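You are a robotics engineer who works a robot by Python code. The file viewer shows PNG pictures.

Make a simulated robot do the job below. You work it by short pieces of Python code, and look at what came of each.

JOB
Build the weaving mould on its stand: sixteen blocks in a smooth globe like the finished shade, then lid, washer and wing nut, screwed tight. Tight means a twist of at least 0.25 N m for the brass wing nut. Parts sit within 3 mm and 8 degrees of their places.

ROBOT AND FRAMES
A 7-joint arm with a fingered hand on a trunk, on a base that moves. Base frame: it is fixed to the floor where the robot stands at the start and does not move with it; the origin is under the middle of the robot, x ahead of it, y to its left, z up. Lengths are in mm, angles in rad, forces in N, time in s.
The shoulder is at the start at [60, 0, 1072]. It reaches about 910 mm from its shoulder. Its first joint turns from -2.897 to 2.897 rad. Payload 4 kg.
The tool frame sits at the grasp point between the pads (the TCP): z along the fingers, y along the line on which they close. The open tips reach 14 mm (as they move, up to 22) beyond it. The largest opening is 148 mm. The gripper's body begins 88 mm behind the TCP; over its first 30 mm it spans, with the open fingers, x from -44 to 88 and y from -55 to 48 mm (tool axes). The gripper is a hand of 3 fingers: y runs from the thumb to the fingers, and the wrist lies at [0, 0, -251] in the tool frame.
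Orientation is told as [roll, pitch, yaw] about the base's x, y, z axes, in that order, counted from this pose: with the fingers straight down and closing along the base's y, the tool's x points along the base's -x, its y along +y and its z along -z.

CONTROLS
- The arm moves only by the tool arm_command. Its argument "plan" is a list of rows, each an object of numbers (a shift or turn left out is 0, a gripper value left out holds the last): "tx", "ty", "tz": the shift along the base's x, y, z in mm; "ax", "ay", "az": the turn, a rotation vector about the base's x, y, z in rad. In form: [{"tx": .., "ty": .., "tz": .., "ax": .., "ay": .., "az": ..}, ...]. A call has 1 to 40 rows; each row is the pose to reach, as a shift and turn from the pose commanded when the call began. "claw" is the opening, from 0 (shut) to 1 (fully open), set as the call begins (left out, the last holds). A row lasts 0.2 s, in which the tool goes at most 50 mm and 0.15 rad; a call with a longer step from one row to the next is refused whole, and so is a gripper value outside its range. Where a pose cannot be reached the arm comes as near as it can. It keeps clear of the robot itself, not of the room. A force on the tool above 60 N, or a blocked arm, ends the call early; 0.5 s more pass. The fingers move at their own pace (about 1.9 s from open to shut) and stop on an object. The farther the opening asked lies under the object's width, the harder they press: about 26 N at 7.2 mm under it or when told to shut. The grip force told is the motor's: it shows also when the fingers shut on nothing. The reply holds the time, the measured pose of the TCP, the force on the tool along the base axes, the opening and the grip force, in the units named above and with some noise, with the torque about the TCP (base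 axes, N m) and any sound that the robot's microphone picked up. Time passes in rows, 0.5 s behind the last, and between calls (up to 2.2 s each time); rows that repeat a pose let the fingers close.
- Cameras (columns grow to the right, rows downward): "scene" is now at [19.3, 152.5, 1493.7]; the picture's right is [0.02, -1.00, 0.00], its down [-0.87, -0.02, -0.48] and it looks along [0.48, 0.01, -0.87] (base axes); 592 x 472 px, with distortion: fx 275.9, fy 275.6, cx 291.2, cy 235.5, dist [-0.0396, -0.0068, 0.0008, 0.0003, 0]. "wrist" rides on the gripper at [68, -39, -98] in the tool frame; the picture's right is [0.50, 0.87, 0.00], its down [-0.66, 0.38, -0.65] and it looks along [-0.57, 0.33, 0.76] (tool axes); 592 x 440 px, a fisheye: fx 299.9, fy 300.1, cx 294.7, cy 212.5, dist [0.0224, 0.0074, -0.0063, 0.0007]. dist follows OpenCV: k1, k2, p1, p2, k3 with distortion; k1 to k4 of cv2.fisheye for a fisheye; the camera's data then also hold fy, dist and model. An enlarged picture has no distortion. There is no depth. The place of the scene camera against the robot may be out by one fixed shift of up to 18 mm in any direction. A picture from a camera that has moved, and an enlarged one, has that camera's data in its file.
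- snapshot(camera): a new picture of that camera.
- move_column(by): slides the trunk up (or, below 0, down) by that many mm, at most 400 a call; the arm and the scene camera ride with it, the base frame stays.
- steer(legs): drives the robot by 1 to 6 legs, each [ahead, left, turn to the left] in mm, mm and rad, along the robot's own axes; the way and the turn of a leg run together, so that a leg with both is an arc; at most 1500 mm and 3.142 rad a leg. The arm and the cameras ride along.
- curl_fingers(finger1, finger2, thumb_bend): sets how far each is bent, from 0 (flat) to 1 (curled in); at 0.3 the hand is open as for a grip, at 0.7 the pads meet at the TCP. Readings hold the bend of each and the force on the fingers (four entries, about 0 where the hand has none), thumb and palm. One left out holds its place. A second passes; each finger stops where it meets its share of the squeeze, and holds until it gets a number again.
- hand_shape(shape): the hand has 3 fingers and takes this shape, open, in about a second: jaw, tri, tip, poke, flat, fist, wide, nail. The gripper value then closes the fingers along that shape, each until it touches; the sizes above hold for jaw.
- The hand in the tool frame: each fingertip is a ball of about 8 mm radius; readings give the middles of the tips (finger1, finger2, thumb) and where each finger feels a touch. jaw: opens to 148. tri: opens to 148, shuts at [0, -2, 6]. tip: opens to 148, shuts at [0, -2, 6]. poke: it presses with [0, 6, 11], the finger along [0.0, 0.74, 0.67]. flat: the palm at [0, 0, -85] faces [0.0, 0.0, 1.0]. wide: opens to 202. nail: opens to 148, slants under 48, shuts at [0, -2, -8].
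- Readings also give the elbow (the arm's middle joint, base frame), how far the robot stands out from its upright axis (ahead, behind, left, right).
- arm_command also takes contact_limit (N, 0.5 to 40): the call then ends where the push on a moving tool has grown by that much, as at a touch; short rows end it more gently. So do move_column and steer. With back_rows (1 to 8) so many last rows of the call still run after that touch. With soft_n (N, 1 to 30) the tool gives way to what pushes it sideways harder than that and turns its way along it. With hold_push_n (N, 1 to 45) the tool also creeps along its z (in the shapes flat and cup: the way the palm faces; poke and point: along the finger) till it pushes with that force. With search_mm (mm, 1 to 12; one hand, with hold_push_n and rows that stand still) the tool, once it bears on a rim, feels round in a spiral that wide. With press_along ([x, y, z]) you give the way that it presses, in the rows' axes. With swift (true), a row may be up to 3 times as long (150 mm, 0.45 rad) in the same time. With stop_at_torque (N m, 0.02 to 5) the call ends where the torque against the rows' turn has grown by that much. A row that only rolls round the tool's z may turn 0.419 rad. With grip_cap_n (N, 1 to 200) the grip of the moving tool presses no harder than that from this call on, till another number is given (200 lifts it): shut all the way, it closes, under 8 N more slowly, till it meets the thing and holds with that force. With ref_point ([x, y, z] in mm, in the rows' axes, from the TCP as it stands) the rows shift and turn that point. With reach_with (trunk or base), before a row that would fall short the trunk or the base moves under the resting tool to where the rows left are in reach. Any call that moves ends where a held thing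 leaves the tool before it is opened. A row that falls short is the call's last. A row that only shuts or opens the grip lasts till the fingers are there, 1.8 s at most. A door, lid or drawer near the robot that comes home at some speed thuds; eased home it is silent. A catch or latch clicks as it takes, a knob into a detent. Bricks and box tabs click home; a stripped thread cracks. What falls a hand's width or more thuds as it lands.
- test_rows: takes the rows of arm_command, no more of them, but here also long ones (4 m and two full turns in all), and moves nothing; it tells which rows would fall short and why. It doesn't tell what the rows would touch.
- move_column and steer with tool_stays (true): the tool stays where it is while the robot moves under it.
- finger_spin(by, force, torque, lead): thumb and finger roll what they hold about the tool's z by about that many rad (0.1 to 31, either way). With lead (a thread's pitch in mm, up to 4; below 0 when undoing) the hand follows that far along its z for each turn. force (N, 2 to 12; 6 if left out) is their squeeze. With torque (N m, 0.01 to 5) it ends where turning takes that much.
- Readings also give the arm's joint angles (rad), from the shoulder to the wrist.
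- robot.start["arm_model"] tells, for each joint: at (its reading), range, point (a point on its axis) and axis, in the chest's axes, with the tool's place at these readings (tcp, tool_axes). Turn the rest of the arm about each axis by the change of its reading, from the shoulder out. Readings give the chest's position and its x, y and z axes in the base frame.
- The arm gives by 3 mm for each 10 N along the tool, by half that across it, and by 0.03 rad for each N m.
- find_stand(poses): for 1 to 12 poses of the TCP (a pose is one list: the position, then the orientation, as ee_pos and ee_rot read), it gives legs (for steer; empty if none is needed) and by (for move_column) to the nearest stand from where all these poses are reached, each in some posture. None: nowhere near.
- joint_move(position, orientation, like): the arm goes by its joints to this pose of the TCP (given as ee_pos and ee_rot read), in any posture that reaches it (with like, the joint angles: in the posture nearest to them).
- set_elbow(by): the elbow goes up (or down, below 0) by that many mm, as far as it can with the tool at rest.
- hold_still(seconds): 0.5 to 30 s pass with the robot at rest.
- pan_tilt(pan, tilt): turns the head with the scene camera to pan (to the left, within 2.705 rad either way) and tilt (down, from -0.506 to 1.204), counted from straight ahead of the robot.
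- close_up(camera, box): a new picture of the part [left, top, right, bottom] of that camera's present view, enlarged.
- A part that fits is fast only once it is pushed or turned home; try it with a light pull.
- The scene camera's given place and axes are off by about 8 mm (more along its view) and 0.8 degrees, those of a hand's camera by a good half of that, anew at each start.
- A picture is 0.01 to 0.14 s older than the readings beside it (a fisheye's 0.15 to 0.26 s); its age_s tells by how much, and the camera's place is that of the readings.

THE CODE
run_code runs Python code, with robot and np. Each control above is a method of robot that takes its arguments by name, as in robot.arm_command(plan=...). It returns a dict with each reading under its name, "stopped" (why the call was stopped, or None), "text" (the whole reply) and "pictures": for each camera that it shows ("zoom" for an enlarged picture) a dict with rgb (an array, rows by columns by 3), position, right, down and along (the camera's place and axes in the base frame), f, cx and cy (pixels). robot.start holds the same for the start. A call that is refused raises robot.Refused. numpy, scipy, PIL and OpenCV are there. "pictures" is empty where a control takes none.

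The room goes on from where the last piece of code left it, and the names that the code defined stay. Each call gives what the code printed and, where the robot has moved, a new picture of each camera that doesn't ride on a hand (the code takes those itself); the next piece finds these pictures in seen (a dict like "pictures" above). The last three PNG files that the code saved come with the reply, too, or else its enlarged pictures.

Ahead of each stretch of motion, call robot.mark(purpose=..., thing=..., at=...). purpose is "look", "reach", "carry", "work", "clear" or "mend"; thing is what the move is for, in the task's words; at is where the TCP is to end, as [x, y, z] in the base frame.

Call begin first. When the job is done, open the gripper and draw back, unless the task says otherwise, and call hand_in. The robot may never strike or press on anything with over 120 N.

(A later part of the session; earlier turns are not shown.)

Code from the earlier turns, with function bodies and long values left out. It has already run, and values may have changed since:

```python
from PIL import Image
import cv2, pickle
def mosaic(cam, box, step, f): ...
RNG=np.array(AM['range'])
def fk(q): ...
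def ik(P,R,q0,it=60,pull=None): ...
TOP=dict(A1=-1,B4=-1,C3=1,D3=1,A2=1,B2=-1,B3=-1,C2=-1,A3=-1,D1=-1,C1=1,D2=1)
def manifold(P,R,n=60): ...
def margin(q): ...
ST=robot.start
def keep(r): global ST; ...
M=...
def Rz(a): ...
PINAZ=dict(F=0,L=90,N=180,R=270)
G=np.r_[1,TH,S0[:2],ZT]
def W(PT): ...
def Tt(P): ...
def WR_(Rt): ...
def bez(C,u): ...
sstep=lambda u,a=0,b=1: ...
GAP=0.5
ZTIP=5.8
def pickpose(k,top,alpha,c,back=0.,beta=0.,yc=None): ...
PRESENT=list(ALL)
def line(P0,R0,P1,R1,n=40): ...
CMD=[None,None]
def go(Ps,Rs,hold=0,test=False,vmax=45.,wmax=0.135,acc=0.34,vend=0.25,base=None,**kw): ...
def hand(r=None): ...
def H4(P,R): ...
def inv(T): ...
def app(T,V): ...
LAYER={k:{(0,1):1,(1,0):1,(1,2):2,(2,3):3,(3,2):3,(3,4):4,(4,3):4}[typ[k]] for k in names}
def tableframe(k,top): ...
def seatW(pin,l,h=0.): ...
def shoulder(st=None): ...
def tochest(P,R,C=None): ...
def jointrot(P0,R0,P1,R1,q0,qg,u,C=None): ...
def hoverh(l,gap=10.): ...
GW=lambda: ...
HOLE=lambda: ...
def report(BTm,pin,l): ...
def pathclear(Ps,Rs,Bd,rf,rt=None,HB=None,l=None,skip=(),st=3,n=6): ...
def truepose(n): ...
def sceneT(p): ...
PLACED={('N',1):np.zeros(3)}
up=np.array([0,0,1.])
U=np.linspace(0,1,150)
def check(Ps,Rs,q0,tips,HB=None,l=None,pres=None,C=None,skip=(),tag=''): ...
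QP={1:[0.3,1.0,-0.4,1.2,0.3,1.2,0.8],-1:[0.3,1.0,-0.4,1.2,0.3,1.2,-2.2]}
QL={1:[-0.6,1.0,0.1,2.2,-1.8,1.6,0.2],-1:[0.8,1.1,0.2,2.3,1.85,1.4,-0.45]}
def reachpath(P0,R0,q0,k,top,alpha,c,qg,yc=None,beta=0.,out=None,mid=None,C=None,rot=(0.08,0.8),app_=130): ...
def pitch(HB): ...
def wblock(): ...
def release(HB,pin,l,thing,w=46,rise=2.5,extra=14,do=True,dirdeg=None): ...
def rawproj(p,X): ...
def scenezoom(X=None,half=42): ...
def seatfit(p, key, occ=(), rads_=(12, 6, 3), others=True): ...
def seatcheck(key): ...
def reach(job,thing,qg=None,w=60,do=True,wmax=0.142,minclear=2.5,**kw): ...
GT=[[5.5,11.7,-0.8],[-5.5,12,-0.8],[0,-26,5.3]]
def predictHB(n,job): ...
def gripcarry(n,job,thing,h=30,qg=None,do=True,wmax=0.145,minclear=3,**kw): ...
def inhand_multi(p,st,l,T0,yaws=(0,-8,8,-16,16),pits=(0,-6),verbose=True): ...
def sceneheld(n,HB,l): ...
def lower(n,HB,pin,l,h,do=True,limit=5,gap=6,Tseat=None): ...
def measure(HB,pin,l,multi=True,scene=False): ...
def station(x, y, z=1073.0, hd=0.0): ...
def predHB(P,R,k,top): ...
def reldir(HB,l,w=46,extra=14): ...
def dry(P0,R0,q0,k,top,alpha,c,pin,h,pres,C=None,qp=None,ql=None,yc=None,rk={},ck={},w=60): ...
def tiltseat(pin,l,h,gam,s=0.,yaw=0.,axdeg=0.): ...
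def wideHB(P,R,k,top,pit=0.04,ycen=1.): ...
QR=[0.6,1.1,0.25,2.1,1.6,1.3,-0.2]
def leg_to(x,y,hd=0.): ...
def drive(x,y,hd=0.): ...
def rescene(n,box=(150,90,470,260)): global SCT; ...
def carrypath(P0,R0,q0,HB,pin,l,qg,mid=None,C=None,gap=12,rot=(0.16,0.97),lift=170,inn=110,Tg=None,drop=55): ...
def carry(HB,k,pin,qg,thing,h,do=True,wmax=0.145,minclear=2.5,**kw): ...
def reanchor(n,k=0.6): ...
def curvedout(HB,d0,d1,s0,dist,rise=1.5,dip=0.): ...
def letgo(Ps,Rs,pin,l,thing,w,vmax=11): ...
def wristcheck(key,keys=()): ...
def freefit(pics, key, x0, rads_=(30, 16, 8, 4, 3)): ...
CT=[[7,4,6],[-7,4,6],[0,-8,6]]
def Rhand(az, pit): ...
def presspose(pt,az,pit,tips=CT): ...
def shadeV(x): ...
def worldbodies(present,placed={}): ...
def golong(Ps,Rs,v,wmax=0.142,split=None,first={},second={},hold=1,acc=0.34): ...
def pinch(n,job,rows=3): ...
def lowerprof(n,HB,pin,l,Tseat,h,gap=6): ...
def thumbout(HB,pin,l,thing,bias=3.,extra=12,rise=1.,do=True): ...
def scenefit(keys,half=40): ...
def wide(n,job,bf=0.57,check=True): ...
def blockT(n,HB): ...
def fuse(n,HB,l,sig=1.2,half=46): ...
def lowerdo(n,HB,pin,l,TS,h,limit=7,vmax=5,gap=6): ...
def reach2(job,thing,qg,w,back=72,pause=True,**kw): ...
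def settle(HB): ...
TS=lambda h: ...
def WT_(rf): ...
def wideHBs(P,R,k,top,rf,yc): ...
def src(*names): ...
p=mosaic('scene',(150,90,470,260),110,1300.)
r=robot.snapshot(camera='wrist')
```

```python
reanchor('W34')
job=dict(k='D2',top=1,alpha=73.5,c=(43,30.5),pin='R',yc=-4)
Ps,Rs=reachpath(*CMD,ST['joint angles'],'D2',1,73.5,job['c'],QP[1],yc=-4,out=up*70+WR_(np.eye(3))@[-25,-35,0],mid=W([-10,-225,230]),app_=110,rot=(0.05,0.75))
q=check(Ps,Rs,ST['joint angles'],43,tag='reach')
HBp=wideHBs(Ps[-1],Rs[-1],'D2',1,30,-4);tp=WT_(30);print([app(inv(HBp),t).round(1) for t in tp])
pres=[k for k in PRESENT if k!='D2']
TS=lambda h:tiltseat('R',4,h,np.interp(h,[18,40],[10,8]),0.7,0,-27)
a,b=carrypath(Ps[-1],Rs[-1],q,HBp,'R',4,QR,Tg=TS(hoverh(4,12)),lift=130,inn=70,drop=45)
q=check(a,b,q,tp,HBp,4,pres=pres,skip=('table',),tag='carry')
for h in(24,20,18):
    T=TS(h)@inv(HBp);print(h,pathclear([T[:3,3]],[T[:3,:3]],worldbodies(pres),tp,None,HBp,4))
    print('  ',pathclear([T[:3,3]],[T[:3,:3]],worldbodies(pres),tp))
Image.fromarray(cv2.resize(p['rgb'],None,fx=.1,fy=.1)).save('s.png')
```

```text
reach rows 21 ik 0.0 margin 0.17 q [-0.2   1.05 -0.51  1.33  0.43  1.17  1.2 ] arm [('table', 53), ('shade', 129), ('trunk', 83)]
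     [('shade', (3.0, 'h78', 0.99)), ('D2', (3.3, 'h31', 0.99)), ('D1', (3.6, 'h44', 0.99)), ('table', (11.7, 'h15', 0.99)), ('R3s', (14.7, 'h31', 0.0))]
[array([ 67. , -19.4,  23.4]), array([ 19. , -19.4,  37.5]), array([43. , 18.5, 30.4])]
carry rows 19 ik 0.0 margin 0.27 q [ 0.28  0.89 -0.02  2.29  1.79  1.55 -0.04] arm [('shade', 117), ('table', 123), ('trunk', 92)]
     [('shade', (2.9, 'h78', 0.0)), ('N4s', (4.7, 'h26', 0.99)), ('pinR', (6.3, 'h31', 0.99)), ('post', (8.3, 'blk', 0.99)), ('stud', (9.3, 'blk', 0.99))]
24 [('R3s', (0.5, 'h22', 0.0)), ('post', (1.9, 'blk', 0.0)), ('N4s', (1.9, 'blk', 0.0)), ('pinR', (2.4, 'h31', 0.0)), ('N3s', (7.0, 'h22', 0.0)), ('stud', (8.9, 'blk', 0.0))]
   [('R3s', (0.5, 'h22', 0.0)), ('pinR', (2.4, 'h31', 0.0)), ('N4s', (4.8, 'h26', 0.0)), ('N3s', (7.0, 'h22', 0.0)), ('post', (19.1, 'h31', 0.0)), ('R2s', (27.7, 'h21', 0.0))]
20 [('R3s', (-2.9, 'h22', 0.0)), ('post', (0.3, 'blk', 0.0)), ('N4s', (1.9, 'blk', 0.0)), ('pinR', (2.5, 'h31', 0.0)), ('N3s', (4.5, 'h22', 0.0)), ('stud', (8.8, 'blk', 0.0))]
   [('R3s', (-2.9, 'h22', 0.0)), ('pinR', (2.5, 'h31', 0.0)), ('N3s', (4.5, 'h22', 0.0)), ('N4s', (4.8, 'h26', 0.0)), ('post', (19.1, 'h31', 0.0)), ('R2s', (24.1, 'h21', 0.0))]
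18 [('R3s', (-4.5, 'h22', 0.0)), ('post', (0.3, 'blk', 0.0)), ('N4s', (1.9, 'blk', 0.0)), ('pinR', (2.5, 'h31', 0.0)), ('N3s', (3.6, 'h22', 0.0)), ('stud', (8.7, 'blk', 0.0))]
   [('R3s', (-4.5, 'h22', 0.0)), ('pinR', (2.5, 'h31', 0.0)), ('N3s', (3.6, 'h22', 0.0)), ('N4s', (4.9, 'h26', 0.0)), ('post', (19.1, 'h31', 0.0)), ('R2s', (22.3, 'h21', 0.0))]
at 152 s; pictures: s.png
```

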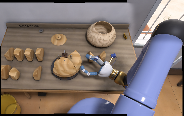

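```python
n=reach2(job,'block (top layer, right pin)',QP[1],70,out=up*70+WR_(np.eye(3))@[-25,-35,0],mid=W([-10,-225,230]),app_=110,rot=(0.05,0.75))
hand()
if n:
    Tn=truepose(n);print([app(inv(tableframe('D2',1))@Tn,t).round(1) for t in ST['fingertips']])
```

```text
reach rows 21 ik 0.0 margin 0.17 q [-0.2   1.05 -0.51  1.33  0.43  1.17  1.2 ] arm [('table', 53), ('shade', 129), ('trunk', 83)]
     [('shade', (3.0, 'h78', 0.99)), ('D2', (3.3, 'h31', 0.99)), ('D1', (3.6, 'h44', 0.99)), ('table', (11.7, 'h15', 0.99)), ('R3s', (14.7, 'h31', 0.0))]
20 every row is in reach
fingertips at the last pose, as now bent (base frame): [[7 3.0
rows 20 stopped None t 156.4 err [-2.23  0.56  1.7 ] [ 0.1  -0.15 -0.12] F [0.3, -0.6, -0.9] M [0.01, -0.03, 0.02] q [-0.201, 0.967, -0.534, 1.243, 0.394, 1.33, 1.236] {}
W35 fit [  0.17 272.  ] pic-cmd [0.56 0.84 2.02] [-0.06 -0.13 -0.08] pic-read [2.79 0.28 0.32] [-0.16  0.02  0.04]
rows 7 stopped None t 157.9 err [-2.4  -1.4  -0.84] [-0.02  0.06  0.18] F [-0.3, 0.4, 1.1] M [0.01, 0.05, 0.01] q [-0.197, 1.038, -0.497, 1.346, 0.424, 1.162, 1.203] {}
W36 fit [  0.23 231.  ] pic-cmd [-0.27 -0.68  2.31] [ 0.15 -0.2   0.18] pic-read [2.13 0.72 3.15] [ 0.16 -0.26  0.  ]
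{'width': 69.0, 'grip_force': 0.0, 'bend': [0.51, 0.51, 0.52], 'finger forces': [0.0, 0.0, 0.0, 0.1, 0.0, 0.0], 'fingertips': [[37.4, 21.6, 6.1], [-38.6, 20.8, 5.7], [0.2, -43.3, 5.8]]}
[array([ 78.5, -26. ,  22. ]), array([  5.6, -25.5,  43.7]), array([42.6, 38.7, 32.8])]
at 158 s; pictures: scene, o.png
```

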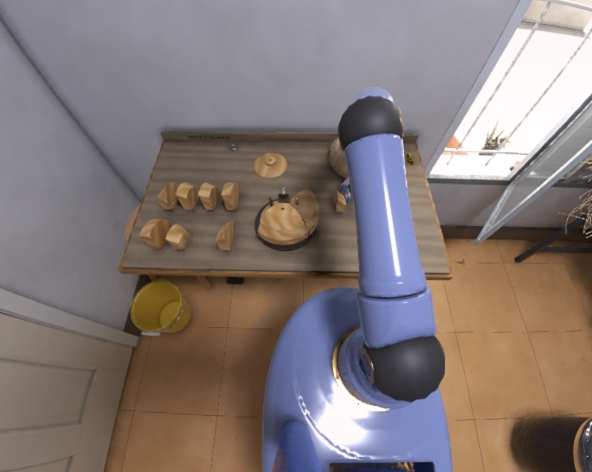

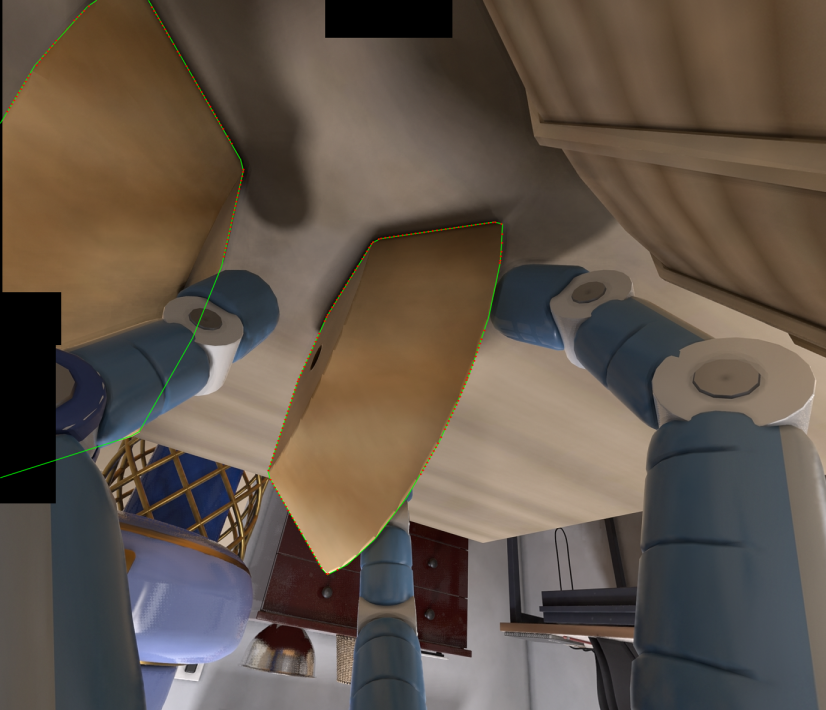

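```python
HB=wide(n,job,bf=0.59)
```

```text
before [array([ 78.5, -26. ,  22. ]), array([  5.6, -25.5,  43.7]), array([42.6, 38.7, 32.8])]
{'width': 30.2, 'grip_force': 22.7, 'bend': [0.57, 0.57, 0.66], 'finger forces': [11.0, 11.5, 0.0, 0.1, 22.5, 0.0], 'fingertips': [[25.1, 17.8, 6.4], [-26.2, 18.0, 7.6], [0.1, -19.1, 8.6]], 'touch': [[24.7, 12.7, 6.3], [-25.6, 12.8, 7.1], [0.1, -15.3, 7.9]]}
inhand 178 / 195 shift [ 0.07  2.24 -3.42] turn (pitch,yaw,roll) [ 2.62  0.57 -0.87]
(np.float64(2.6), np.float64(-0.9)) [array([ 65.4, -17.3,  22.5]), array([ 15.9, -16.8,  36.2]), array([40.8, 19.8, 25.8])]
at 159 s; pictures: scene, w.png
```

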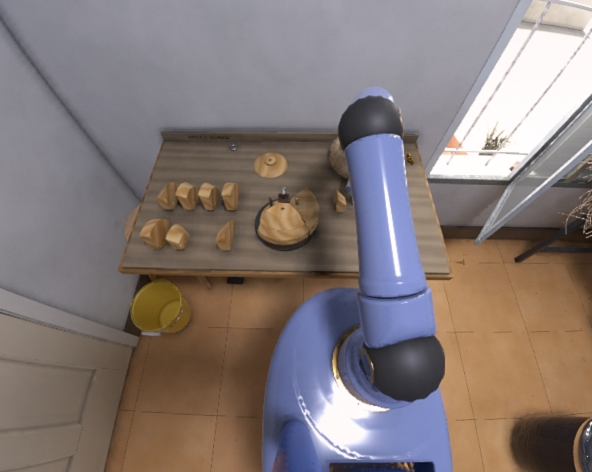

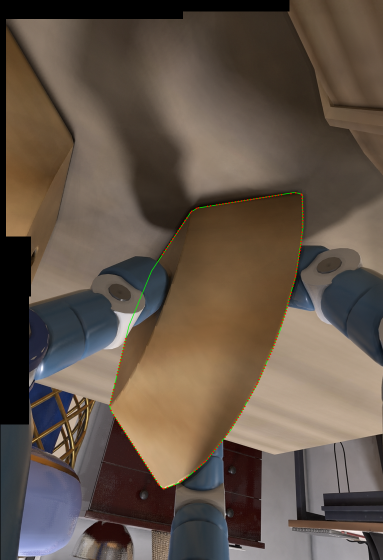

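```python
HB=settle(HB)
ok=carry(HB,'D2','R',QR,'block (top layer, right pin)',21,Tg=TS(hoverh(4,13)),lift=130,inn=70,drop=45,minclear=1.0)
if ok:
    n,HB=measure(HB,'R',4,multi=True)
```

```text
carry rows 19 ik 0.0 margin 0.26 q [ 0.28  0.88 -0.02  2.3   1.79  1.54 -0.01] arm [('shade', 119), ('table', 127), ('trunk', 92)]
     [('N4s', (2.6, 'h26', 0.99)), ('shade', (4.4, 'h78', 0.0)), ('pinR', (6.3, 'h31', 0.99)), ('post', (9.2, 'blk', 0.99)), ('stud', (9.3, 'blk', 0.99))]
20 every row is in reach
fingertips at the last pose, as now bent (base frame): [[641.0, 23.0, 903.0],  True
rows 20 stopped None t 163.4 err [-2.67 -1.46 -0.58] [-0.03 -0.01  0.16] F [0.2, -0.6, -1.1] M [-0.02, 0.0, 0.01] q [0.267, 0.881, -0.026, 2.293, 1.785, 1.548, -0.016] {}
{'width': 30.0, 'grip_force': 23.6, 'bend': [0.58, 0.58, 0.66], 'finger forces': [11.7, 12.3, 0.0, 0.0, 22.9, 0.0], 'fingertips': [[23.5, 17.8, 5.8], [-24.5, 16.7, 6.9], [0.0, -19.4, 8.7]], 'touch': [[24.1, 11.8, 5.9], [-24.9, 12.3, 8.1], [-0.2, -16.4, 7.3]]}
inhand 173 / 192 shift [-0.25  0.77 -0.78] turn (pitch,yaw,roll) [3.85 0.02 0.54]
W37 fit [  0.37 223.  ] pic-cmd [-0.16 -0.52 -2.  ] [-0.05 -0.15  0.56] pic-read [ 2.51  0.94 -1.42] pitch (np.float64(-1.4), np.float64(-0.3)) tips [array([ 64.3, -19.6,  23.1]), array([ 18. , -18.2,  36. ]), array([41.4, 17.8, 28. ])]
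hole offset [-0.73 -0.95 36.65] turn [-3.68  2.19  0.49]
at 163 s; pictures: scene, o.png
```

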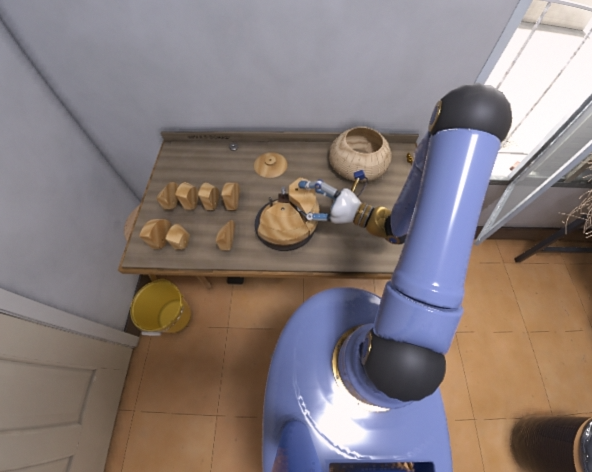

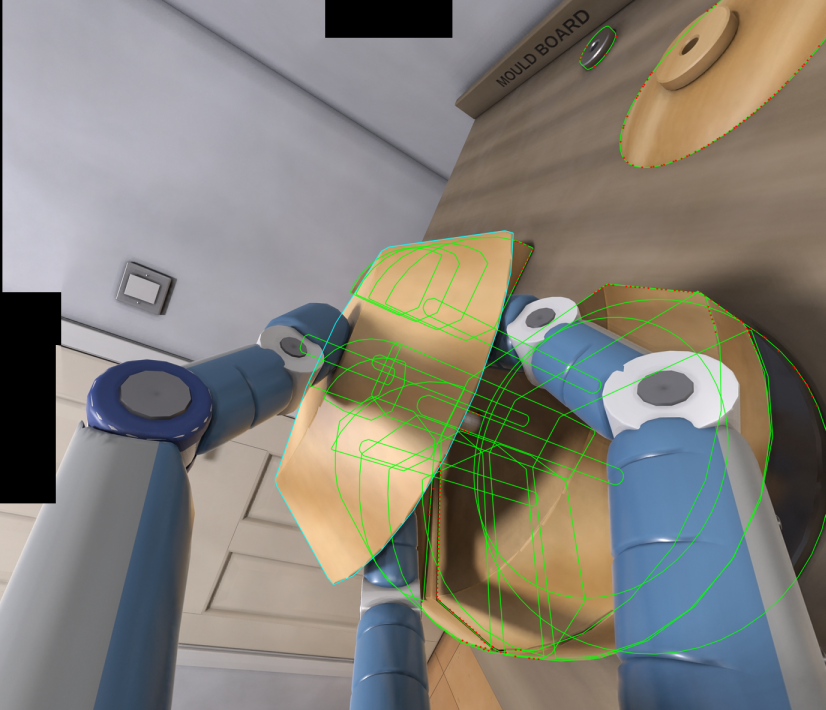

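```python
fuse(n,HB,4);report(blockT(n,HB),'R',4)
tp=ST['fingertips']
for gam in(8,10,12,14):
  for h in(23,21,19,17):
    T=tiltseat('R',4,h,gam,0.7,0,-27)@inv(HB);print(gam,h,[(k,v[0],v[1]) for k,v in pathclear([T[:3,3]],[T[:3,:3]],worldbodies(PRESENT),tp,None,HB,4,n=4)])
```

```text
fuse shift [-0.19  0.   -0.31] turn [ 0.05  0.01 -0.41] cam [-0.04 -0.01 -0.04] pts 42 192 med 0.11
hole offset [-0.83 -0.93 36.35] turn [-3.63  2.21  0.08]
8 23 [('pinR', 1.4, 'h31'), ('post', 1.9, 'blk'), ('N4s', 1.9, 'blk'), ('R3s', 2.9, 'h22')]
8 21 [('R3s', 0.9, 'h22'), ('pinR', 1.4, 'h31'), ('post', 1.6, 'blk'), ('N4s', 1.9, 'blk')]
8 19 [('R3s', -1.1, 'h22'), ('post', 0.5, 'blk'), ('pinR', 1.4, 'h31'), ('N4s', 1.9, 'blk')]
8 17 [('R3s', -2.9, 'h22'), ('post', 0.5, 'blk'), ('pinR', 1.4, 'h31'), ('N4s', 1.9, 'blk')]
10 23 [('pinR', 1.4, 'h31'), ('N4s', 1.9, 'blk'), ('post', 2.0, 'blk'), ('R3s', 4.8, 'h22')]
10 21 [('post', 0.9, 'blk'), ('pinR', 1.4, 'h31'), ('N4s', 1.9, 'blk'), ('R3s', 2.8, 'h22')]
10 19 [('post', 0.3, 'blk'), ('R3s', 0.8, 'h22'), ('pinR', 1.4, 'h31'), ('N4s', 1.9, 'blk')]
10 17 [('R3s', -1.1, 'h22'), ('post', 0.3, 'blk'), ('pinR', 1.4, 'h31'), ('N4s', 1.9, 'blk')]
12 23 [('pinR', 1.5, 'h31'), ('post', 1.6, 'blk'), ('N4s', 1.9, 'blk'), ('R3s', 6.5, 'h26')]
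12 21 [('post', 0.2, 'blk'), ('pinR', 1.5, 'h31'), ('N4s', 1.9, 'blk'), ('R3s', 4.5, 'h26')]
12 19 [('post', 0.1, 'blk'), ('pinR', 1.5, 'h31'), ('N4s', 1.9, 'blk'), ('R3s', 2.5, 'h26')]
12 17 [('post', 0.0, 'blk'), ('R3s', 0.5, 'h26'), ('pinR', 1.5, 'h31'), ('N4s', 1.9, 'blk')]
14 23 [('post', 1.0, 'blk'), ('pinR', 1.5, 'h31'), ('N4s', 1.9, 'blk'), ('stud', 7.5, 'blk')]
14 21 [('post', -0.1, 'blk'), ('pinR', 1.5, 'h31'), ('N4s', 1.9, 'blk'), ('R3s', 5.5, 'h26')]
14 19 [('post', -0.1, 'blk'), ('pinR', 1.5, 'h31'), ('N4s', 1.9, 'blk'), ('R3s', 3.5, 'h26')]
14 17 [('post', -0.7, 'blk'), ('pinR', 1.5, 'h31'), ('R3s', 1.5, 'h26'), ('N4s', 1.9, 'blk')]
at 163 s; pictures: s.png
```

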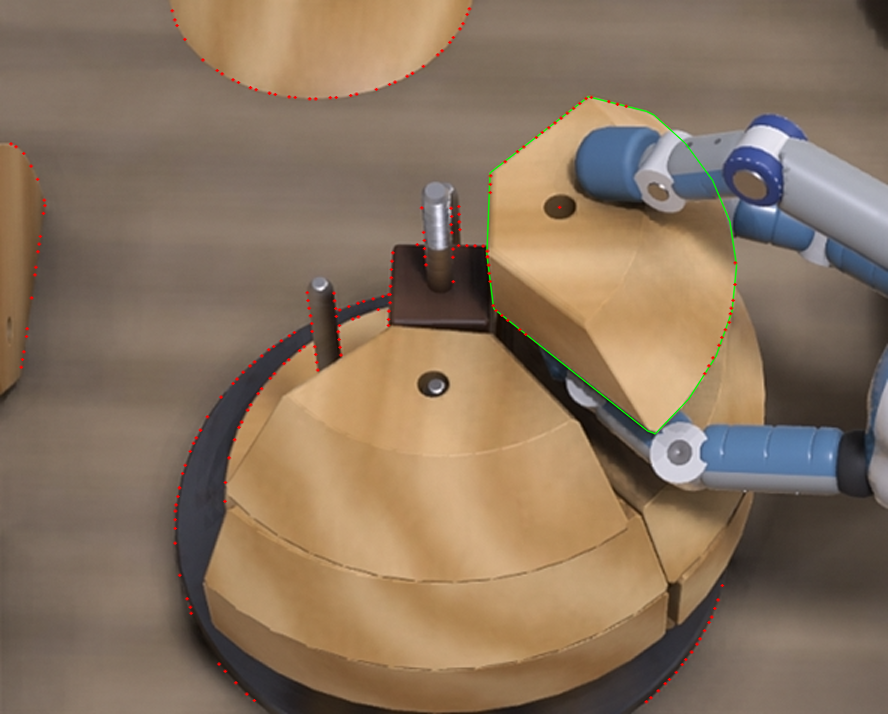

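```python
TS=lambda h:tiltseat('R',4,h,np.interp(h,[18,24,34],[8,6.5,5]),0.6,0,-27)
r=lowerdo(n,HB,'R',4,TS,18.5,limit=6,vmax=4.5)
n,HB2=measure(HB,'R',4,multi=False)
```

```text
lower rows 2 ik 0.0 margin 0.27 q [ 0.24  0.88 -0.04  2.29  1.81  1.49 -0.02] arm [('table', 120), ('D1', 152), ('trunk', 91)]
     [('pinR', (0.6, 'h31', 0.73)), ('R3s', (0.6, 'h22', 0.99)), ('N4s', (3.4, 'h26', 0.0)), ('N3s', (6.5, 'h22', 0.99)), ('post', (16.2, 'h31', 0.32))]
rows 6 stopped None t 164.8 err [-1.38 -1.41 -0.71] [0.14 0.14 0.42] F [-0.3, 0.0, -1.2] M [0.01, -0.01, -0.01] q [0.248, 0.885, -0.038, 2.29, 1.796, 1.496, -0.016] {}
{'width': 30.0, 'grip_force': 23.6, 'bend': [0.58, 0.58, 0.66], 'finger forces': [11.6, 12.3, 0.0, 0.1, 23.0, 0.0], 'fingertips': [[23.5, 17.8, 5.8], [-24.5, 16.7, 6.9], [0.0, -19.4, 8.7]], 'touch': [[23.7, 12.1, 6.3], [-25.9, 12.2, 7.2], [-0.2, -16.0, 7.4]]}
inhand 170 / 190 shift [ 0.04 -0.04 -0.02] turn (pitch,yaw,roll) [-0.06 -0.02 -0.  ]
W38 fit [  0.32 229.  ] pic-cmd [-0.53 -0.64 -2.2 ] [0.25 0.19 0.49] pic-read [ 0.84  0.77 -1.49] pitch (np.float64(-1.5), np.float64(-0.3)) tips [array([ 64.2, -19.6,  23.1]), array([ 18. , -18.2,  35.9]), array([41.4, 17.8, 28. ])]
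hole offset [-0.25 -0.46 18.74] turn [-6.75  3.81  0.38]
at 165 s; pictures: scene, o.png
```

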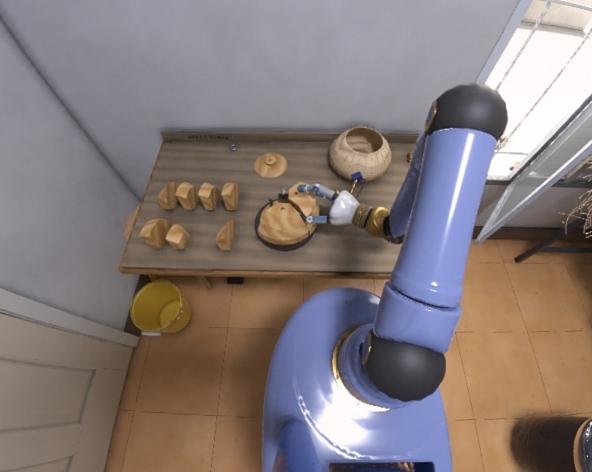

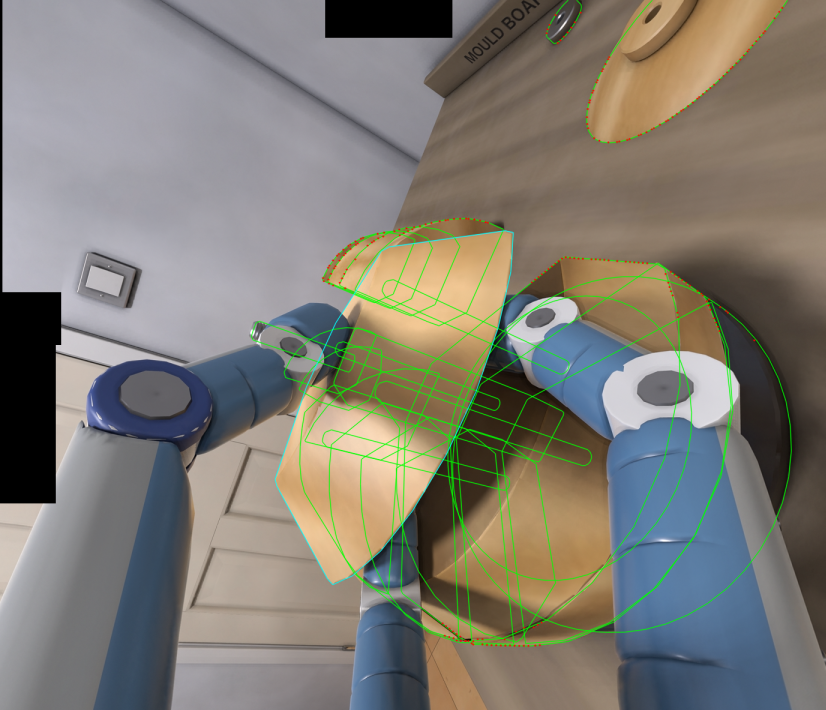

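```python
HB=HB2
Ps,Rs=curvedout(HB,48,72,18,64,rise=1.0)
tp=[*ST['fingertips'][:2],[0,-38,6]];check(Ps,Rs,ST['joint angles'],tp,tag='out')
t=go(Ps,Rs,vmax=22,acc=0.25,vend=0.4,hold=1,test=True);print(t[0],t[1][:60])
if t[1].startswith('every row'):
    robot.mark(purpose='clear',thing='block (top layer, right pin)',at=list(map(float,Ps[-1])))
    r=keep(robot.curl_fingers(finger1=0.58,finger2=0.58,thumb_bend=0.54));hand()
    go(Ps,Rs,vmax=22,acc=0.25,vend=0.4,hold=1);PLACED['R',4]=np.zeros(3);PRESENT.append(('R',4))
    n=wristcheck(('R',4));Image.fromarray(scenezoom(W([0,0,80]),40)['rgb']).save('s.png')
```

```text
out rows 4 ik 0.0 margin 0.27 q [ 0.35  0.88 -0.14  2.29  1.63  1.57 -0.02] arm [('table', 121), ('D1', 152), ('trunk', 91)]
     [('pinR', (0.6, 'h31', 0.0)), ('R3s', (0.6, 'h22', 0.0)), ('N4s', (3.9, 'h26', 0.0)), ('N3s', (6.5, 'h22', 0.0)), ('post', (16.3, 'h31', 0.0))]
7 every row is in reach
fingertips at the last pose, as now be
{'width': 50.1, 'grip_force': 0.7, 'bend': [0.57, 0.59, 0.52], 'finger forces': [0.2, 1.3, 0.1, 0.1, 0.1, 0.1], 'fingertips': [[28.3, 16.9, 6.0], [-20.5, 19.2, 6.9], [-0.4, -42.4, 7.0]], 'touch': [None, [-19.5, 17.8, 12.2], None]}
rows 7 stopped None t 167.9 err [-0.9   0.62 -1.51] [0.14 0.14 0.3 ] F [-0.8, 0.0, 0.2] M [-0.01, -0.01, 0.02] q [0.358, 0.887, -0.131, 2.286, 1.627, 1.562, -0.012] {}
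W39 fit [  0.39 376.  ] pic-cmd [-0.12 -0.04 -2.66] [0.17 0.26 0.42] pic-read [ 0.79 -0.66 -1.15] [0.03 0.12 0.12]
('R', 4) shift [ 0.01 -0.09] yaw 0.09 up 0.03 n 181 med 0.18
at 168 s; pictures: scene, o.png, s.png
```

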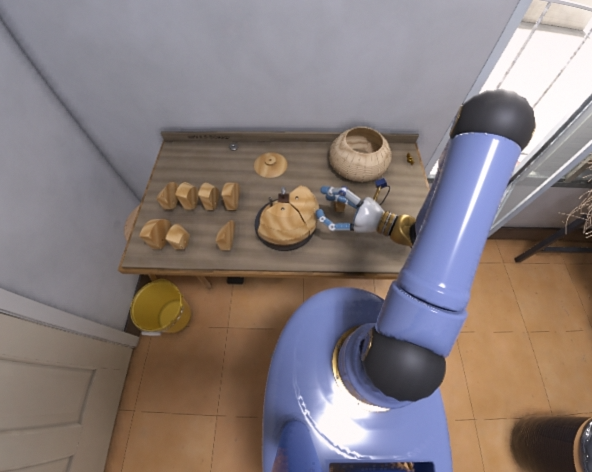

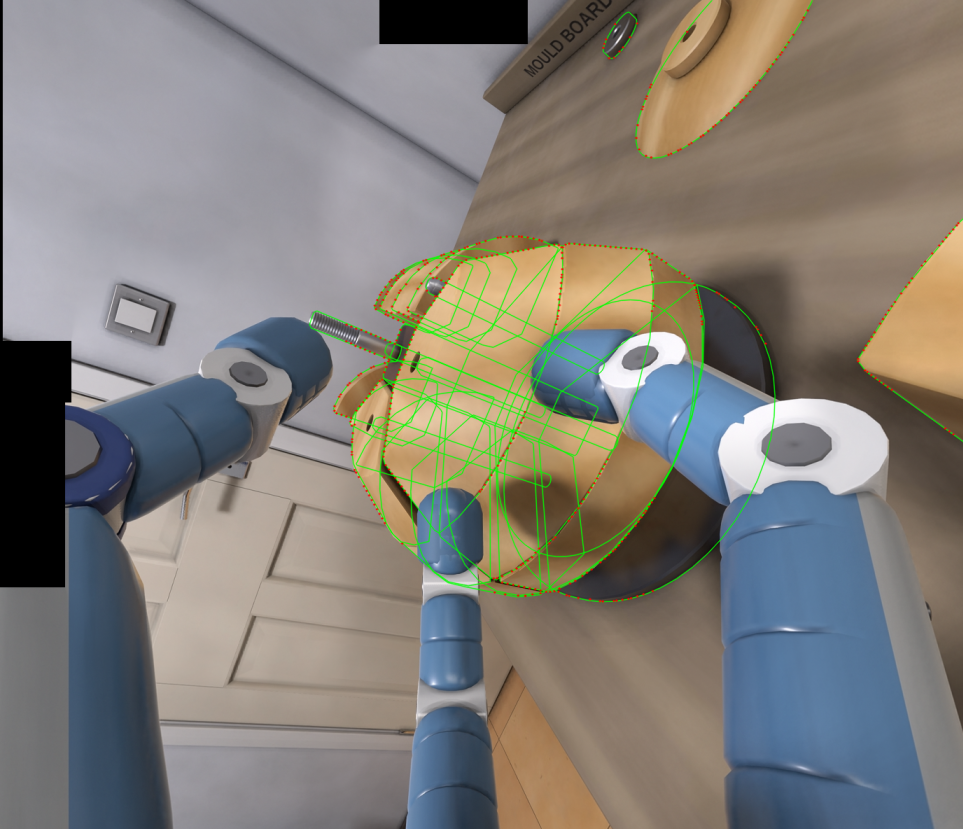

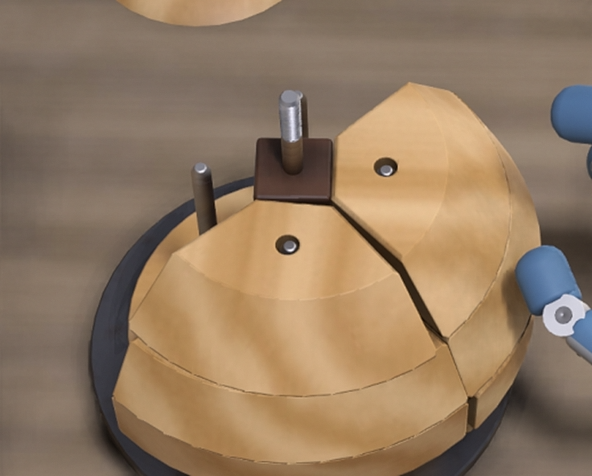

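```python
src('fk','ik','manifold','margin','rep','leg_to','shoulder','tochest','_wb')
print([(j['range']) for j in robot.start['arm_model']['joints']] if 'joints' in robot.start['arm_model'] else robot.start['arm_model'])
p=mosaic('scene',(100,220,330,380),115,900.);Image.fromarray(p['rgb']).save('s.png')
```

```text
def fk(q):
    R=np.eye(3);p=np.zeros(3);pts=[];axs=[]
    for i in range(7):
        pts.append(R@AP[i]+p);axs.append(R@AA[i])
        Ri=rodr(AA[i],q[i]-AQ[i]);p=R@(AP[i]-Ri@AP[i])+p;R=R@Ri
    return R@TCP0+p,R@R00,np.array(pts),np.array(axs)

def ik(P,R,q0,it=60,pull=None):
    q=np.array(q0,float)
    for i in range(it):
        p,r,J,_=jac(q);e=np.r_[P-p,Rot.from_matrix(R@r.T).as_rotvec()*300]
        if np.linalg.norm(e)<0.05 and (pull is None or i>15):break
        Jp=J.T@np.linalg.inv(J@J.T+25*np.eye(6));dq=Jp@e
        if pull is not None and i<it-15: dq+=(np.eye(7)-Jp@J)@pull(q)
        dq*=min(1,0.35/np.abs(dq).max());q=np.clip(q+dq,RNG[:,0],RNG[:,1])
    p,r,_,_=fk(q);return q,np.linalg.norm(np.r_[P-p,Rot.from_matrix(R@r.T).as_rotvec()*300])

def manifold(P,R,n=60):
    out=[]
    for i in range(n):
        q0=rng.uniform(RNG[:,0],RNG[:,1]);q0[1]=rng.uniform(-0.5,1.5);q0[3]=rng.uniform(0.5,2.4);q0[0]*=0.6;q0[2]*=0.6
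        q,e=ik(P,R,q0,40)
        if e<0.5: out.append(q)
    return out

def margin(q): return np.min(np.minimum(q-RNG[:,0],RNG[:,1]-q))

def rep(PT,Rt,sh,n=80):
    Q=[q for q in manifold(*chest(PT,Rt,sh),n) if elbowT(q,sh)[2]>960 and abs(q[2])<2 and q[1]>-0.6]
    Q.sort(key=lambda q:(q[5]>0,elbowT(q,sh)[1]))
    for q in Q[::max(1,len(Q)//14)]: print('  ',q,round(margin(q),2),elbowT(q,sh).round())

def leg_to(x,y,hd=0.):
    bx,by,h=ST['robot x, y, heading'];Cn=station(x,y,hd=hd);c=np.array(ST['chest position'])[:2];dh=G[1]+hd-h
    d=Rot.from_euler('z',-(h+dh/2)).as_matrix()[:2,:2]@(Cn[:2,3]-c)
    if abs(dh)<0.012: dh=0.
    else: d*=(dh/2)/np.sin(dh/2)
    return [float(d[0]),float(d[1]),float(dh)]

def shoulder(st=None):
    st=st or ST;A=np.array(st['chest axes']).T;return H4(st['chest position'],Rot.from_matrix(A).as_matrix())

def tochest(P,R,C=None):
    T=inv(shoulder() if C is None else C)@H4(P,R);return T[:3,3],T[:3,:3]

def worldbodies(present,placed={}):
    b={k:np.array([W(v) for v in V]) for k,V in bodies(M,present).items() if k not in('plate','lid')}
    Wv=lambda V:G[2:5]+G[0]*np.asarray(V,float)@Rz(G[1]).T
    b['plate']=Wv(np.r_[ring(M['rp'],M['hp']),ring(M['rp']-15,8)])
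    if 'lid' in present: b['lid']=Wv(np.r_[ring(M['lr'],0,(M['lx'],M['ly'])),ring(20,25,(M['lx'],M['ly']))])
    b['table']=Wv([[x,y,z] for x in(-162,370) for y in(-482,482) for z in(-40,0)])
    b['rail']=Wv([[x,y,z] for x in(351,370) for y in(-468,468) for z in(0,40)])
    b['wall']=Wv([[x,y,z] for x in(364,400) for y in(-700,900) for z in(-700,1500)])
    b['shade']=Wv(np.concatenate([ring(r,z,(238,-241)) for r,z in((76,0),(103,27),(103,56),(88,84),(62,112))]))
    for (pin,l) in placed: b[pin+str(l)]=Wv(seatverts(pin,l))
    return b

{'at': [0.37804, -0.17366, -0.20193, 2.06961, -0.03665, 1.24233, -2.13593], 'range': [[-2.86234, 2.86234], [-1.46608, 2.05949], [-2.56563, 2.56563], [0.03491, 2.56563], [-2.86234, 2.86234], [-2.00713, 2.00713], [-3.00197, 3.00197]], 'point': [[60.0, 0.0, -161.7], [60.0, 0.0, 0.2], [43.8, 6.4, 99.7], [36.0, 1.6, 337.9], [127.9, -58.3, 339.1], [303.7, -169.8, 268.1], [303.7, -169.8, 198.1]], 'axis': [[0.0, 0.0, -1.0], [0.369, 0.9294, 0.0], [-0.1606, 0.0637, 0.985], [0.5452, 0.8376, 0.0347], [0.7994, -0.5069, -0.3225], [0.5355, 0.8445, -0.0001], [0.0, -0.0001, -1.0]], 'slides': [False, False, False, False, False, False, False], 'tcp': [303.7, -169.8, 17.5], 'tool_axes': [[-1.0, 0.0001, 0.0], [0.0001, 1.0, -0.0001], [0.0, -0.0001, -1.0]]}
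at 168 s; pictures: s.png
```

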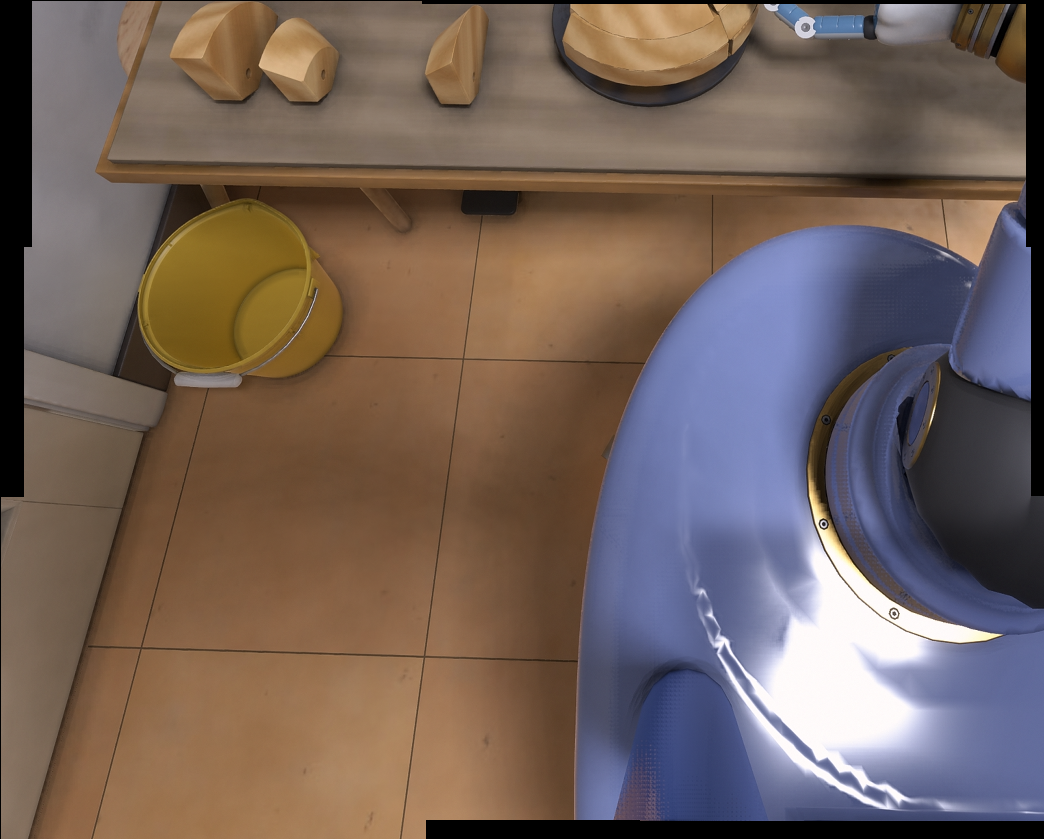

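```python
T=sceneT(p)
def onT(T,u,v,z):
    d=T['along']+T['right']*(u-T['cx'])/T['f']+T['down']*(v-T['cy'])/T['f'];o=T['position']*G[0];return o+d*(z-o[2])/d[2]
print('floor',[onT(T,*uv,-761).round() for uv in[(342,312),(330,350),(280,377),(90,648),(165,400),(402,230),(490,214),(0,830)]])
for z in(250,280,310): print('rim',z,[onT(T,*uv,-761+z).round() for uv in[(313,265),(248,200),(139,305),(205,372),(290,335)]])
print('edge',[onT(T,*uv,0).round() for uv in[(110,160),(600,169),(98,172),(600,181)]])
RNG
def HBnom(alpha,c,top,rf=32,yc=-3,k='B2',pit=-4):
    P,R=pickpose(k,top,alpha,c,0,0,yc);HB=inv(H4(P,R))@tableframe(k,top);cc=app(inv(HB),[0,yc,5.8]);cc[1]=0;p_=np.radians(-pit)
    eu=HB[:3,0].copy();ew=np.array([0,-np.cos(p_),np.sin(p_)]);eu-=ew*(eu@ew);eu/=np.linalg.norm(eu);A=np.c_[eu,ew,np.cross(eu,ew)]
    return H4(np.array([0,rf/2+1.5-19.3,7.5])-A@cc,A)
HB1=HBnom(92,(44,36),-1,k='A1')
Tt1=seatW('F',1,34)@inv(HB1);print(Tt(Tt1[:3,3])*G[0],Tt1[:3,2]@Rz(G[1]),pitch(HB1))
for x,y in((-350,150),(-350,220),(-380,220),(-380,280),(-400,280)):
    C=station(x,y);Q=[q for q in manifold(*tochest(Tt1[:3,3],Tt1[:3,:3],C),50) if abs(q[2])<2.2 and q[1]>-0.6]
    Q=[q for q in Q if app(C,fk(q)[2][3])[2]>900];Q.sort(key=lambda q:-margin(q));print(x,y,len(Q))
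    for q in Q[:4]: print('   ',q,round(margin(q),2),(Tt(app(C,fk(q)[2][3]))*G[0]).round())
Image.fromarray(cv2.resize(p['rgb'],None,fx=.1,fy=.1)).save('s.png')
```

```text
floor [array([-118.,  529., -761.]), array([-179.,  537., -761.]), array([-222.,  608., -761.]), array([-590.,  791., -761.]), array([-261.,  783., -761.]), array([  23.,  454., -761.]), array([  55.,  305., -761.]), array([-790.,  842., -761.])]
rim 250 [array([-108.,  489., -511.]), array([ -15.,  606., -511.]), array([-170.,  719., -511.]), array([-256.,  603., -511.]), array([-205.,  500., -511.])]
rim 280 [array([-117.,  477., -481.]), array([ -25.,  590., -481.]), array([-176.,  701., -481.]), array([-260.,  588., -481.]), array([-211.,  487., -481.])]
rim 310 [array([-125.,  464., -451.]), array([ -35.,  575., -451.]), array([-183.,  683., -451.]), array([-265.,  572., -451.]), array([-217.,  474., -451.])]
edge [array([-156.,  476.,    0.]), array([-156.,   39.,    0.]), array([-168.,  483.,    0.]), array([-167.,   39.,    0.])]
[62.31 -0.28 71.25] [-0.68 -0.73  0.07] (np.float64(-4.0), np.float64(0.0))
-350 150 11
    [-0.42  1.83 -1.08  0.78 -0.04  1.93 -1.04] 0.08 [-44. 253. 210.]
    [-0.39  1.78 -0.95  0.78 -0.15  1.94 -0.97] 0.07 [-39. 247. 222.]
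    [-0.47  1.99 -1.5   0.78  0.33  1.96 -1.23] 0.05 [-61. 257. 172.]
    [-0.33  1.71 -0.72  0.78 -0.35  1.96 -0.87] 0.05 [-30. 233. 239.]
-350 220 12
    [-0.29  1.8  -1.02  0.78 -0.16  1.83 -1.02] 0.17 [-31. 282. 216.]
    [-0.22  1.72 -0.75  0.78 -0.41  1.87 -0.9 ] 0.14 [-23. 266. 236.]
    [-0.2   1.7  -0.69  0.78 -0.46  1.88 -0.88] 0.13 [-22. 262. 240.]
    [-0.12  1.65 -0.48  0.78 -0.65  1.92 -0.8 ] 0.08 [-18. 245. 252.]
-380 220 0
-380 280 0
-400 280 0
at 168 s; pictures: s.png
```

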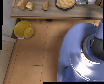

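```python
print(robot.start['stands out'])
def TF(pin,l,h,alpha,c,gam,k='B2',rf=27,pit=-3):
    HBx=HBnom(alpha,c,-1,rf=rf,k=k,pit=pit);return tiltseat(pin,l,h,gam,0,0,alpha-45)@inv(HBx)
poses={'F1':TF('F',1,34,96,(36,38),4),'F1h':TF('F',1,122,96,(36,38),1),'F2':TF('F',2,28,103,(48,42),3),'F2h':TF('F',2,94,103,(48,42),1),'F4':TF('F',4,19,92,(43,34),8),
 'L1':TF('L',1,34,70,(42,32),4),'L4':TF('L',4,19,73,(43,31),8),
 'B4':H4(*pickpose('B4',-1,96,(36,38))),'B1':H4(*pickpose('B1',-1,103,(48,42))),'A3':H4(*pickpose('A3',-1,92,(43,34))),'A1':H4(*pickpose('A1',-1,70,(42,32))),'D1':H4(*pickpose('D1',-1,73,(43,31)))}
for k,T_ in poses.items(): print(k,(Tt(app(T_,[0,0,-251]))*G[0]).round(),end='; ')
print()
def best(T_,C,seeds):
    out=[]
    for s in seeds:
        q,e=ik(*tochest(T_[:3,3],T_[:3,:3],C),s,40)
        if e<0.5: out.append(q)
    return max(out,key=margin) if out else None
seedF=[[-0.3+a,1.7-0.2*abs(a),-1.0+3*a,0.9,-0.16-2*a,1.8,-1.0] for a in(-0.2,-0.1,0,0.1,0.2,0.3)]
for x,y in((-350,150),(-350,200),(-365,200)):
  for z in(980,1020,1073,1130):
    C=station(x,y,z);print(x,y,z,[(k,None if (q:=best(poses[k],C,seedF)) is None else (round(margin(q),2),q[3].round(2))) for k in('F1','F1h','F2','F2h','F4')])
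Image.fromarray(cv2.resize(p['rgb'],None,fx=.1,fy=.1)).save('s.png')
```

```text
[386.0, 285.0, 330.0, 261.0]
F1 [215. 202.  75.]; F1h [215. 202. 148.]; F2 [201. 214.  92.]; F2h [201. 215. 148.]; F4 [230. 181. 162.]; L1 [-102.  287.   75.]; L4 [-112.  279.  162.]; B4 [ 44. 381. 293.]; B1 [ 25. 177. 292.]; A3 [-71. 314. 291.]; A1 [ 25. 177. 273.]; D1 [ 153. -163.  277.]; 
-350 150 980 [('F1', (np.float64(0.32), np.float64(1.2))), ('F1h', (np.float64(0.32), np.float64(1.29))), ('F2', (np.float64(0.45), np.float64(1.3))), ('F2h', (np.float64(0.45), np.float64(1.36))), ('F4', (np.float64(0.28), np.float64(1.22)))]
-350 150 1020 [('F1', (np.float64(0.3), np.float64(1.13))), ('F1h', (np.float64(0.31), np.float64(1.25))), ('F2', (np.float64(0.41), np.float64(1.24))), ('F2h', (np.float64(0.44), np.float64(1.32))), ('F4', (np.float64(0.28), np.float64(1.18)))]
-350 150 1073 [('F1', (np.float64(0.25), np.float64(0.99))), ('F1h', (np.float64(0.29), np.float64(1.17))), ('F2', (np.float64(0.38), np.float64(1.13))), ('F2h', (np.float64(0.4), np.float64(1.25))), ('F4', (np.float64(0.27), np.float64(1.11)))]
-350 150 1130 [('F1', (np.float64(0.17), np.float64(0.77))), ('F1h', (np.float64(0.24), np.float64(1.04))), ('F2', (np.float64(0.29), np.float64(0.95))), ('F2h', (np.float64(0.36), np.float64(1.13))), ('F4', (np.float64(0.23), np.float64(0.98)))]
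-350 200 980 [('F1', (np.float64(0.41), np.float64(1.22))), ('F1h', (np.float64(0.41), np.float64(1.3))), ('F2', (np.float64(0.52), np.float64(1.32))), ('F2h', (np.float64(0.52), np.float64(1.38))), ('F4', (np.float64(0.36), np.float64(1.22)))]
-350 200 1020 [('F1', (np.float64(0.37), np.float64(1.15))), ('F1h', (np.float64(0.4), np.float64(1.26))), ('F2', (np.float64(0.51), np.float64(1.26))), ('F2h', (np.float64(0.51), np.float64(1.34))), ('F4', (np.float64(0.36), np.float64(1.19)))]
-350 200 1073 [('F1', (np.float64(0.33), np.float64(1.01))), ('F1h', (np.float64(0.37), np.float64(1.18))), ('F2', (np.float64(0.43), np.float64(1.15))), ('F2h', (np.float64(0.49), np.float64(1.27))), ('F4', (np.float64(0.35), np.float64(1.11)))]
-350 200 1130 [('F1', (np.float64(0.23), np.float64(0.79))), ('F1h', (np.float64(0.32), np.float64(1.06))), ('F2', (np.float64(0.37), np.float64(0.98))), ('F2h', (np.float64(0.41), np.float64(1.15))), ('F4', (np.float64(0.31), np.float64(0.99)))]
-365 200 980 [('F1', (np.float64(0.36), np.float64(1.12))), ('F1h', (np.float64(0.37), np.float64(1.21))), ('F2', (np.float64(0.47), np.float64(1.24))), ('F2h', (np.float64(0.51), np.float64(1.3))), ('F4', (np.float64(0.31), np.float64(1.12)))]
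-365 200 1020 [('F1', (np.float64(0.33), np.float64(1.04))), ('F1h', (np.float64(0.35), np.float64(1.17))), ('F2', (np.float64(0.46), np.float64(1.17))), ('F2h', (np.float64(0.46), np.float64(1.26))), ('F4', (np.float64(0.31), np.float64(1.09)))]
-365 200 1073 [('F1', (np.float64(0.27), np.float64(0.89))), ('F1h', (np.float64(0.33), np.float64(1.09))), ('F2', (np.float64(0.38), np.float64(1.05))), ('F2h', (np.float64(0.45), np.float64(1.18))), ('F4', (np.float64(0.29), np.float64(1.01)))]
-365 200 1130 [('F1', (np.float64(0.16), np.float64(0.63))), ('F1h', (np.float64(0.27), np.float64(0.95))), ('F2', (np.float64(0.32), np.float64(0.86))), ('F2h', (np.float64(0.38), np.float64(1.05))), ('F4', (np.float64(0.25), np.float64(0.86)))]
at 168 s; pictures: s.png
```

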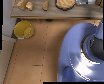

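```python
reanchor('W39')
C5=station(-375,205);C4=shoulder()
job=dict(k='A1',top=-1,alpha=95,c=(36,37),pin='F',yc=-5)
Pa,Ra=pickpose('A1',-1,95,job['c'],165,0,-5)
Tpre=C4@inv(C5)@H4(Pa,Ra);P1,R1=Tpre[:3,3],Tpre[:3,:3];print(Tt(P1)*G[0])
Rs,qb,e=jointrot(*CMD,P1,R1,ST['joint angles'],QP[-1],sstep(U,0.08,1.0));print(qb,e)
P0=CMD[0];Ps=bez([P0,P0+up*45+WR_(np.eye(3))@[-10,-45,0],P1+up*10+WR_(np.eye(3))@[50,20,0],P1],U)
q=check(Ps,Rs,ST['joint angles'],43,tag='lift')
t=go(Ps,Rs,vmax=40,wmax=0.145,test=True);print(t[0],t[1][:200])
# the drive, hand riding
Ds=[(station(-410+35*s,-190+395*s)@inv(C4)@Tpre) for s in np.linspace(0,1,40)]
print(pathclear([T[:3,3] for T in Ds],[T[:3,:3] for T in Ds],worldbodies(PRESENT),43,st=1))
a,b=line(Pa,Ra,*pickpose('A1',-1,95,job['c'],0,0,-5),30);q=check(a,b,q,43,C=C5,tag='down')
Image.fromarray(cv2.resize(p['rgb'],None,fx=.1,fy=.1)).save('s.png')
```

```text
[-117.89 -218.47  205.22]
[-0.34 -0.09 -0.43  2.4  -0.04  0.73 -1.63] 0.02924993953998547
lift rows 30 ik 0.0 margin 0.16 q [ 0.02 -0.08 -0.08  2.4   0.    0.73 -1.68] arm [('table', 120), ('D1', 200), ('trunk', 93)]
     [('R3s', (14.4, 'h31', 0.0)), ('R4s', (14.4, 'h31', 0.0)), ('D1', (27.8, 'h10', 0.0)), ('N3s', (31.0, 'h31', 0.0)), ('R2s', (32.5, 'h30', 0.0))]
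28 every row is in reach
fingertips at the last pose, as now bent (base frame): [[510.0, -159.0, 958.0], [563.0, -144.0, 963.0], [552.0, -204.0, 960.0]]
[('stud', (56.8, 'h31', 0.5)), ('N4s', (58.8, 'h31', 0.47)), ('R4s', (63.8, 'h31', 0.4)), ('pinN', (65.2, 'h31', 0.5)), ('post', (74.8, 'h31', 0.53)), ('pinL', (81.7, 'h31', 0.6))]
down rows 6 ik 0.0 margin 0.08 q [ 0.09  0.45 -0.02  2.47  0.12  0.14 -1.8 ] arm [('A1', 154), ('N4s', 165), ('trunk', 141)]
     [('A1', (4.3, 'h15', 0.97)), ('table', (25.6, 'h15', 0.97)), ('N2s', (32.4, 'h37', 0.97)), ('N3s', (32.5, 'h37', 0.97)), ('N4s', (43.8, 'h37', 0.8))]
at 168 s; pictures: scene, s.png
```

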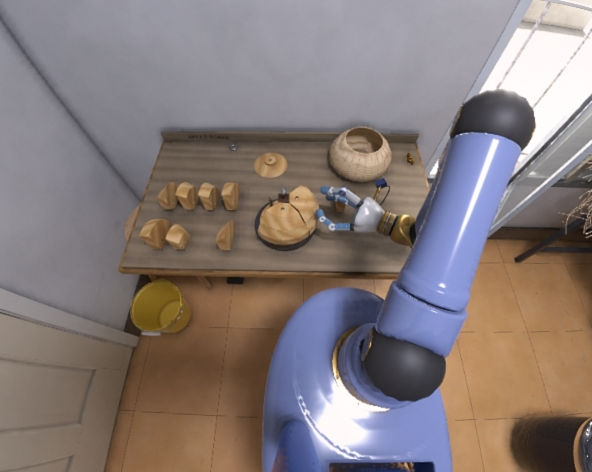

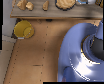

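```python
robot.mark(purpose='reach',thing='block (bottom layer, far pin)',at=list(map(float,pickpose('A1',-1,95,job['c'],0,0,-5)[0])))
r=go(Ps,Rs,vmax=40,wmax=0.145,claw=64/148)
if not r['stopped']:
    drive(-378,205)
    p=robot.snapshot(camera='scene')
```

```text
rows 28 stopped None t 173.9 err [-1.41 -0.64  1.31] [-0.04  0.12  0.18] F [0.6, -0.3, 0.2] M [-0.03, -0.01, -0.02] q [0.047, -0.084, -0.061, 2.405, 0.009, 0.733, -1.691] {}
None 177.0 shoulder [-382.65  202.04  310.33] [415.0, 348.0, 331.0, 308.0] [119.5, 149.5, 0.283]
at 177 s; pictures: scene
```

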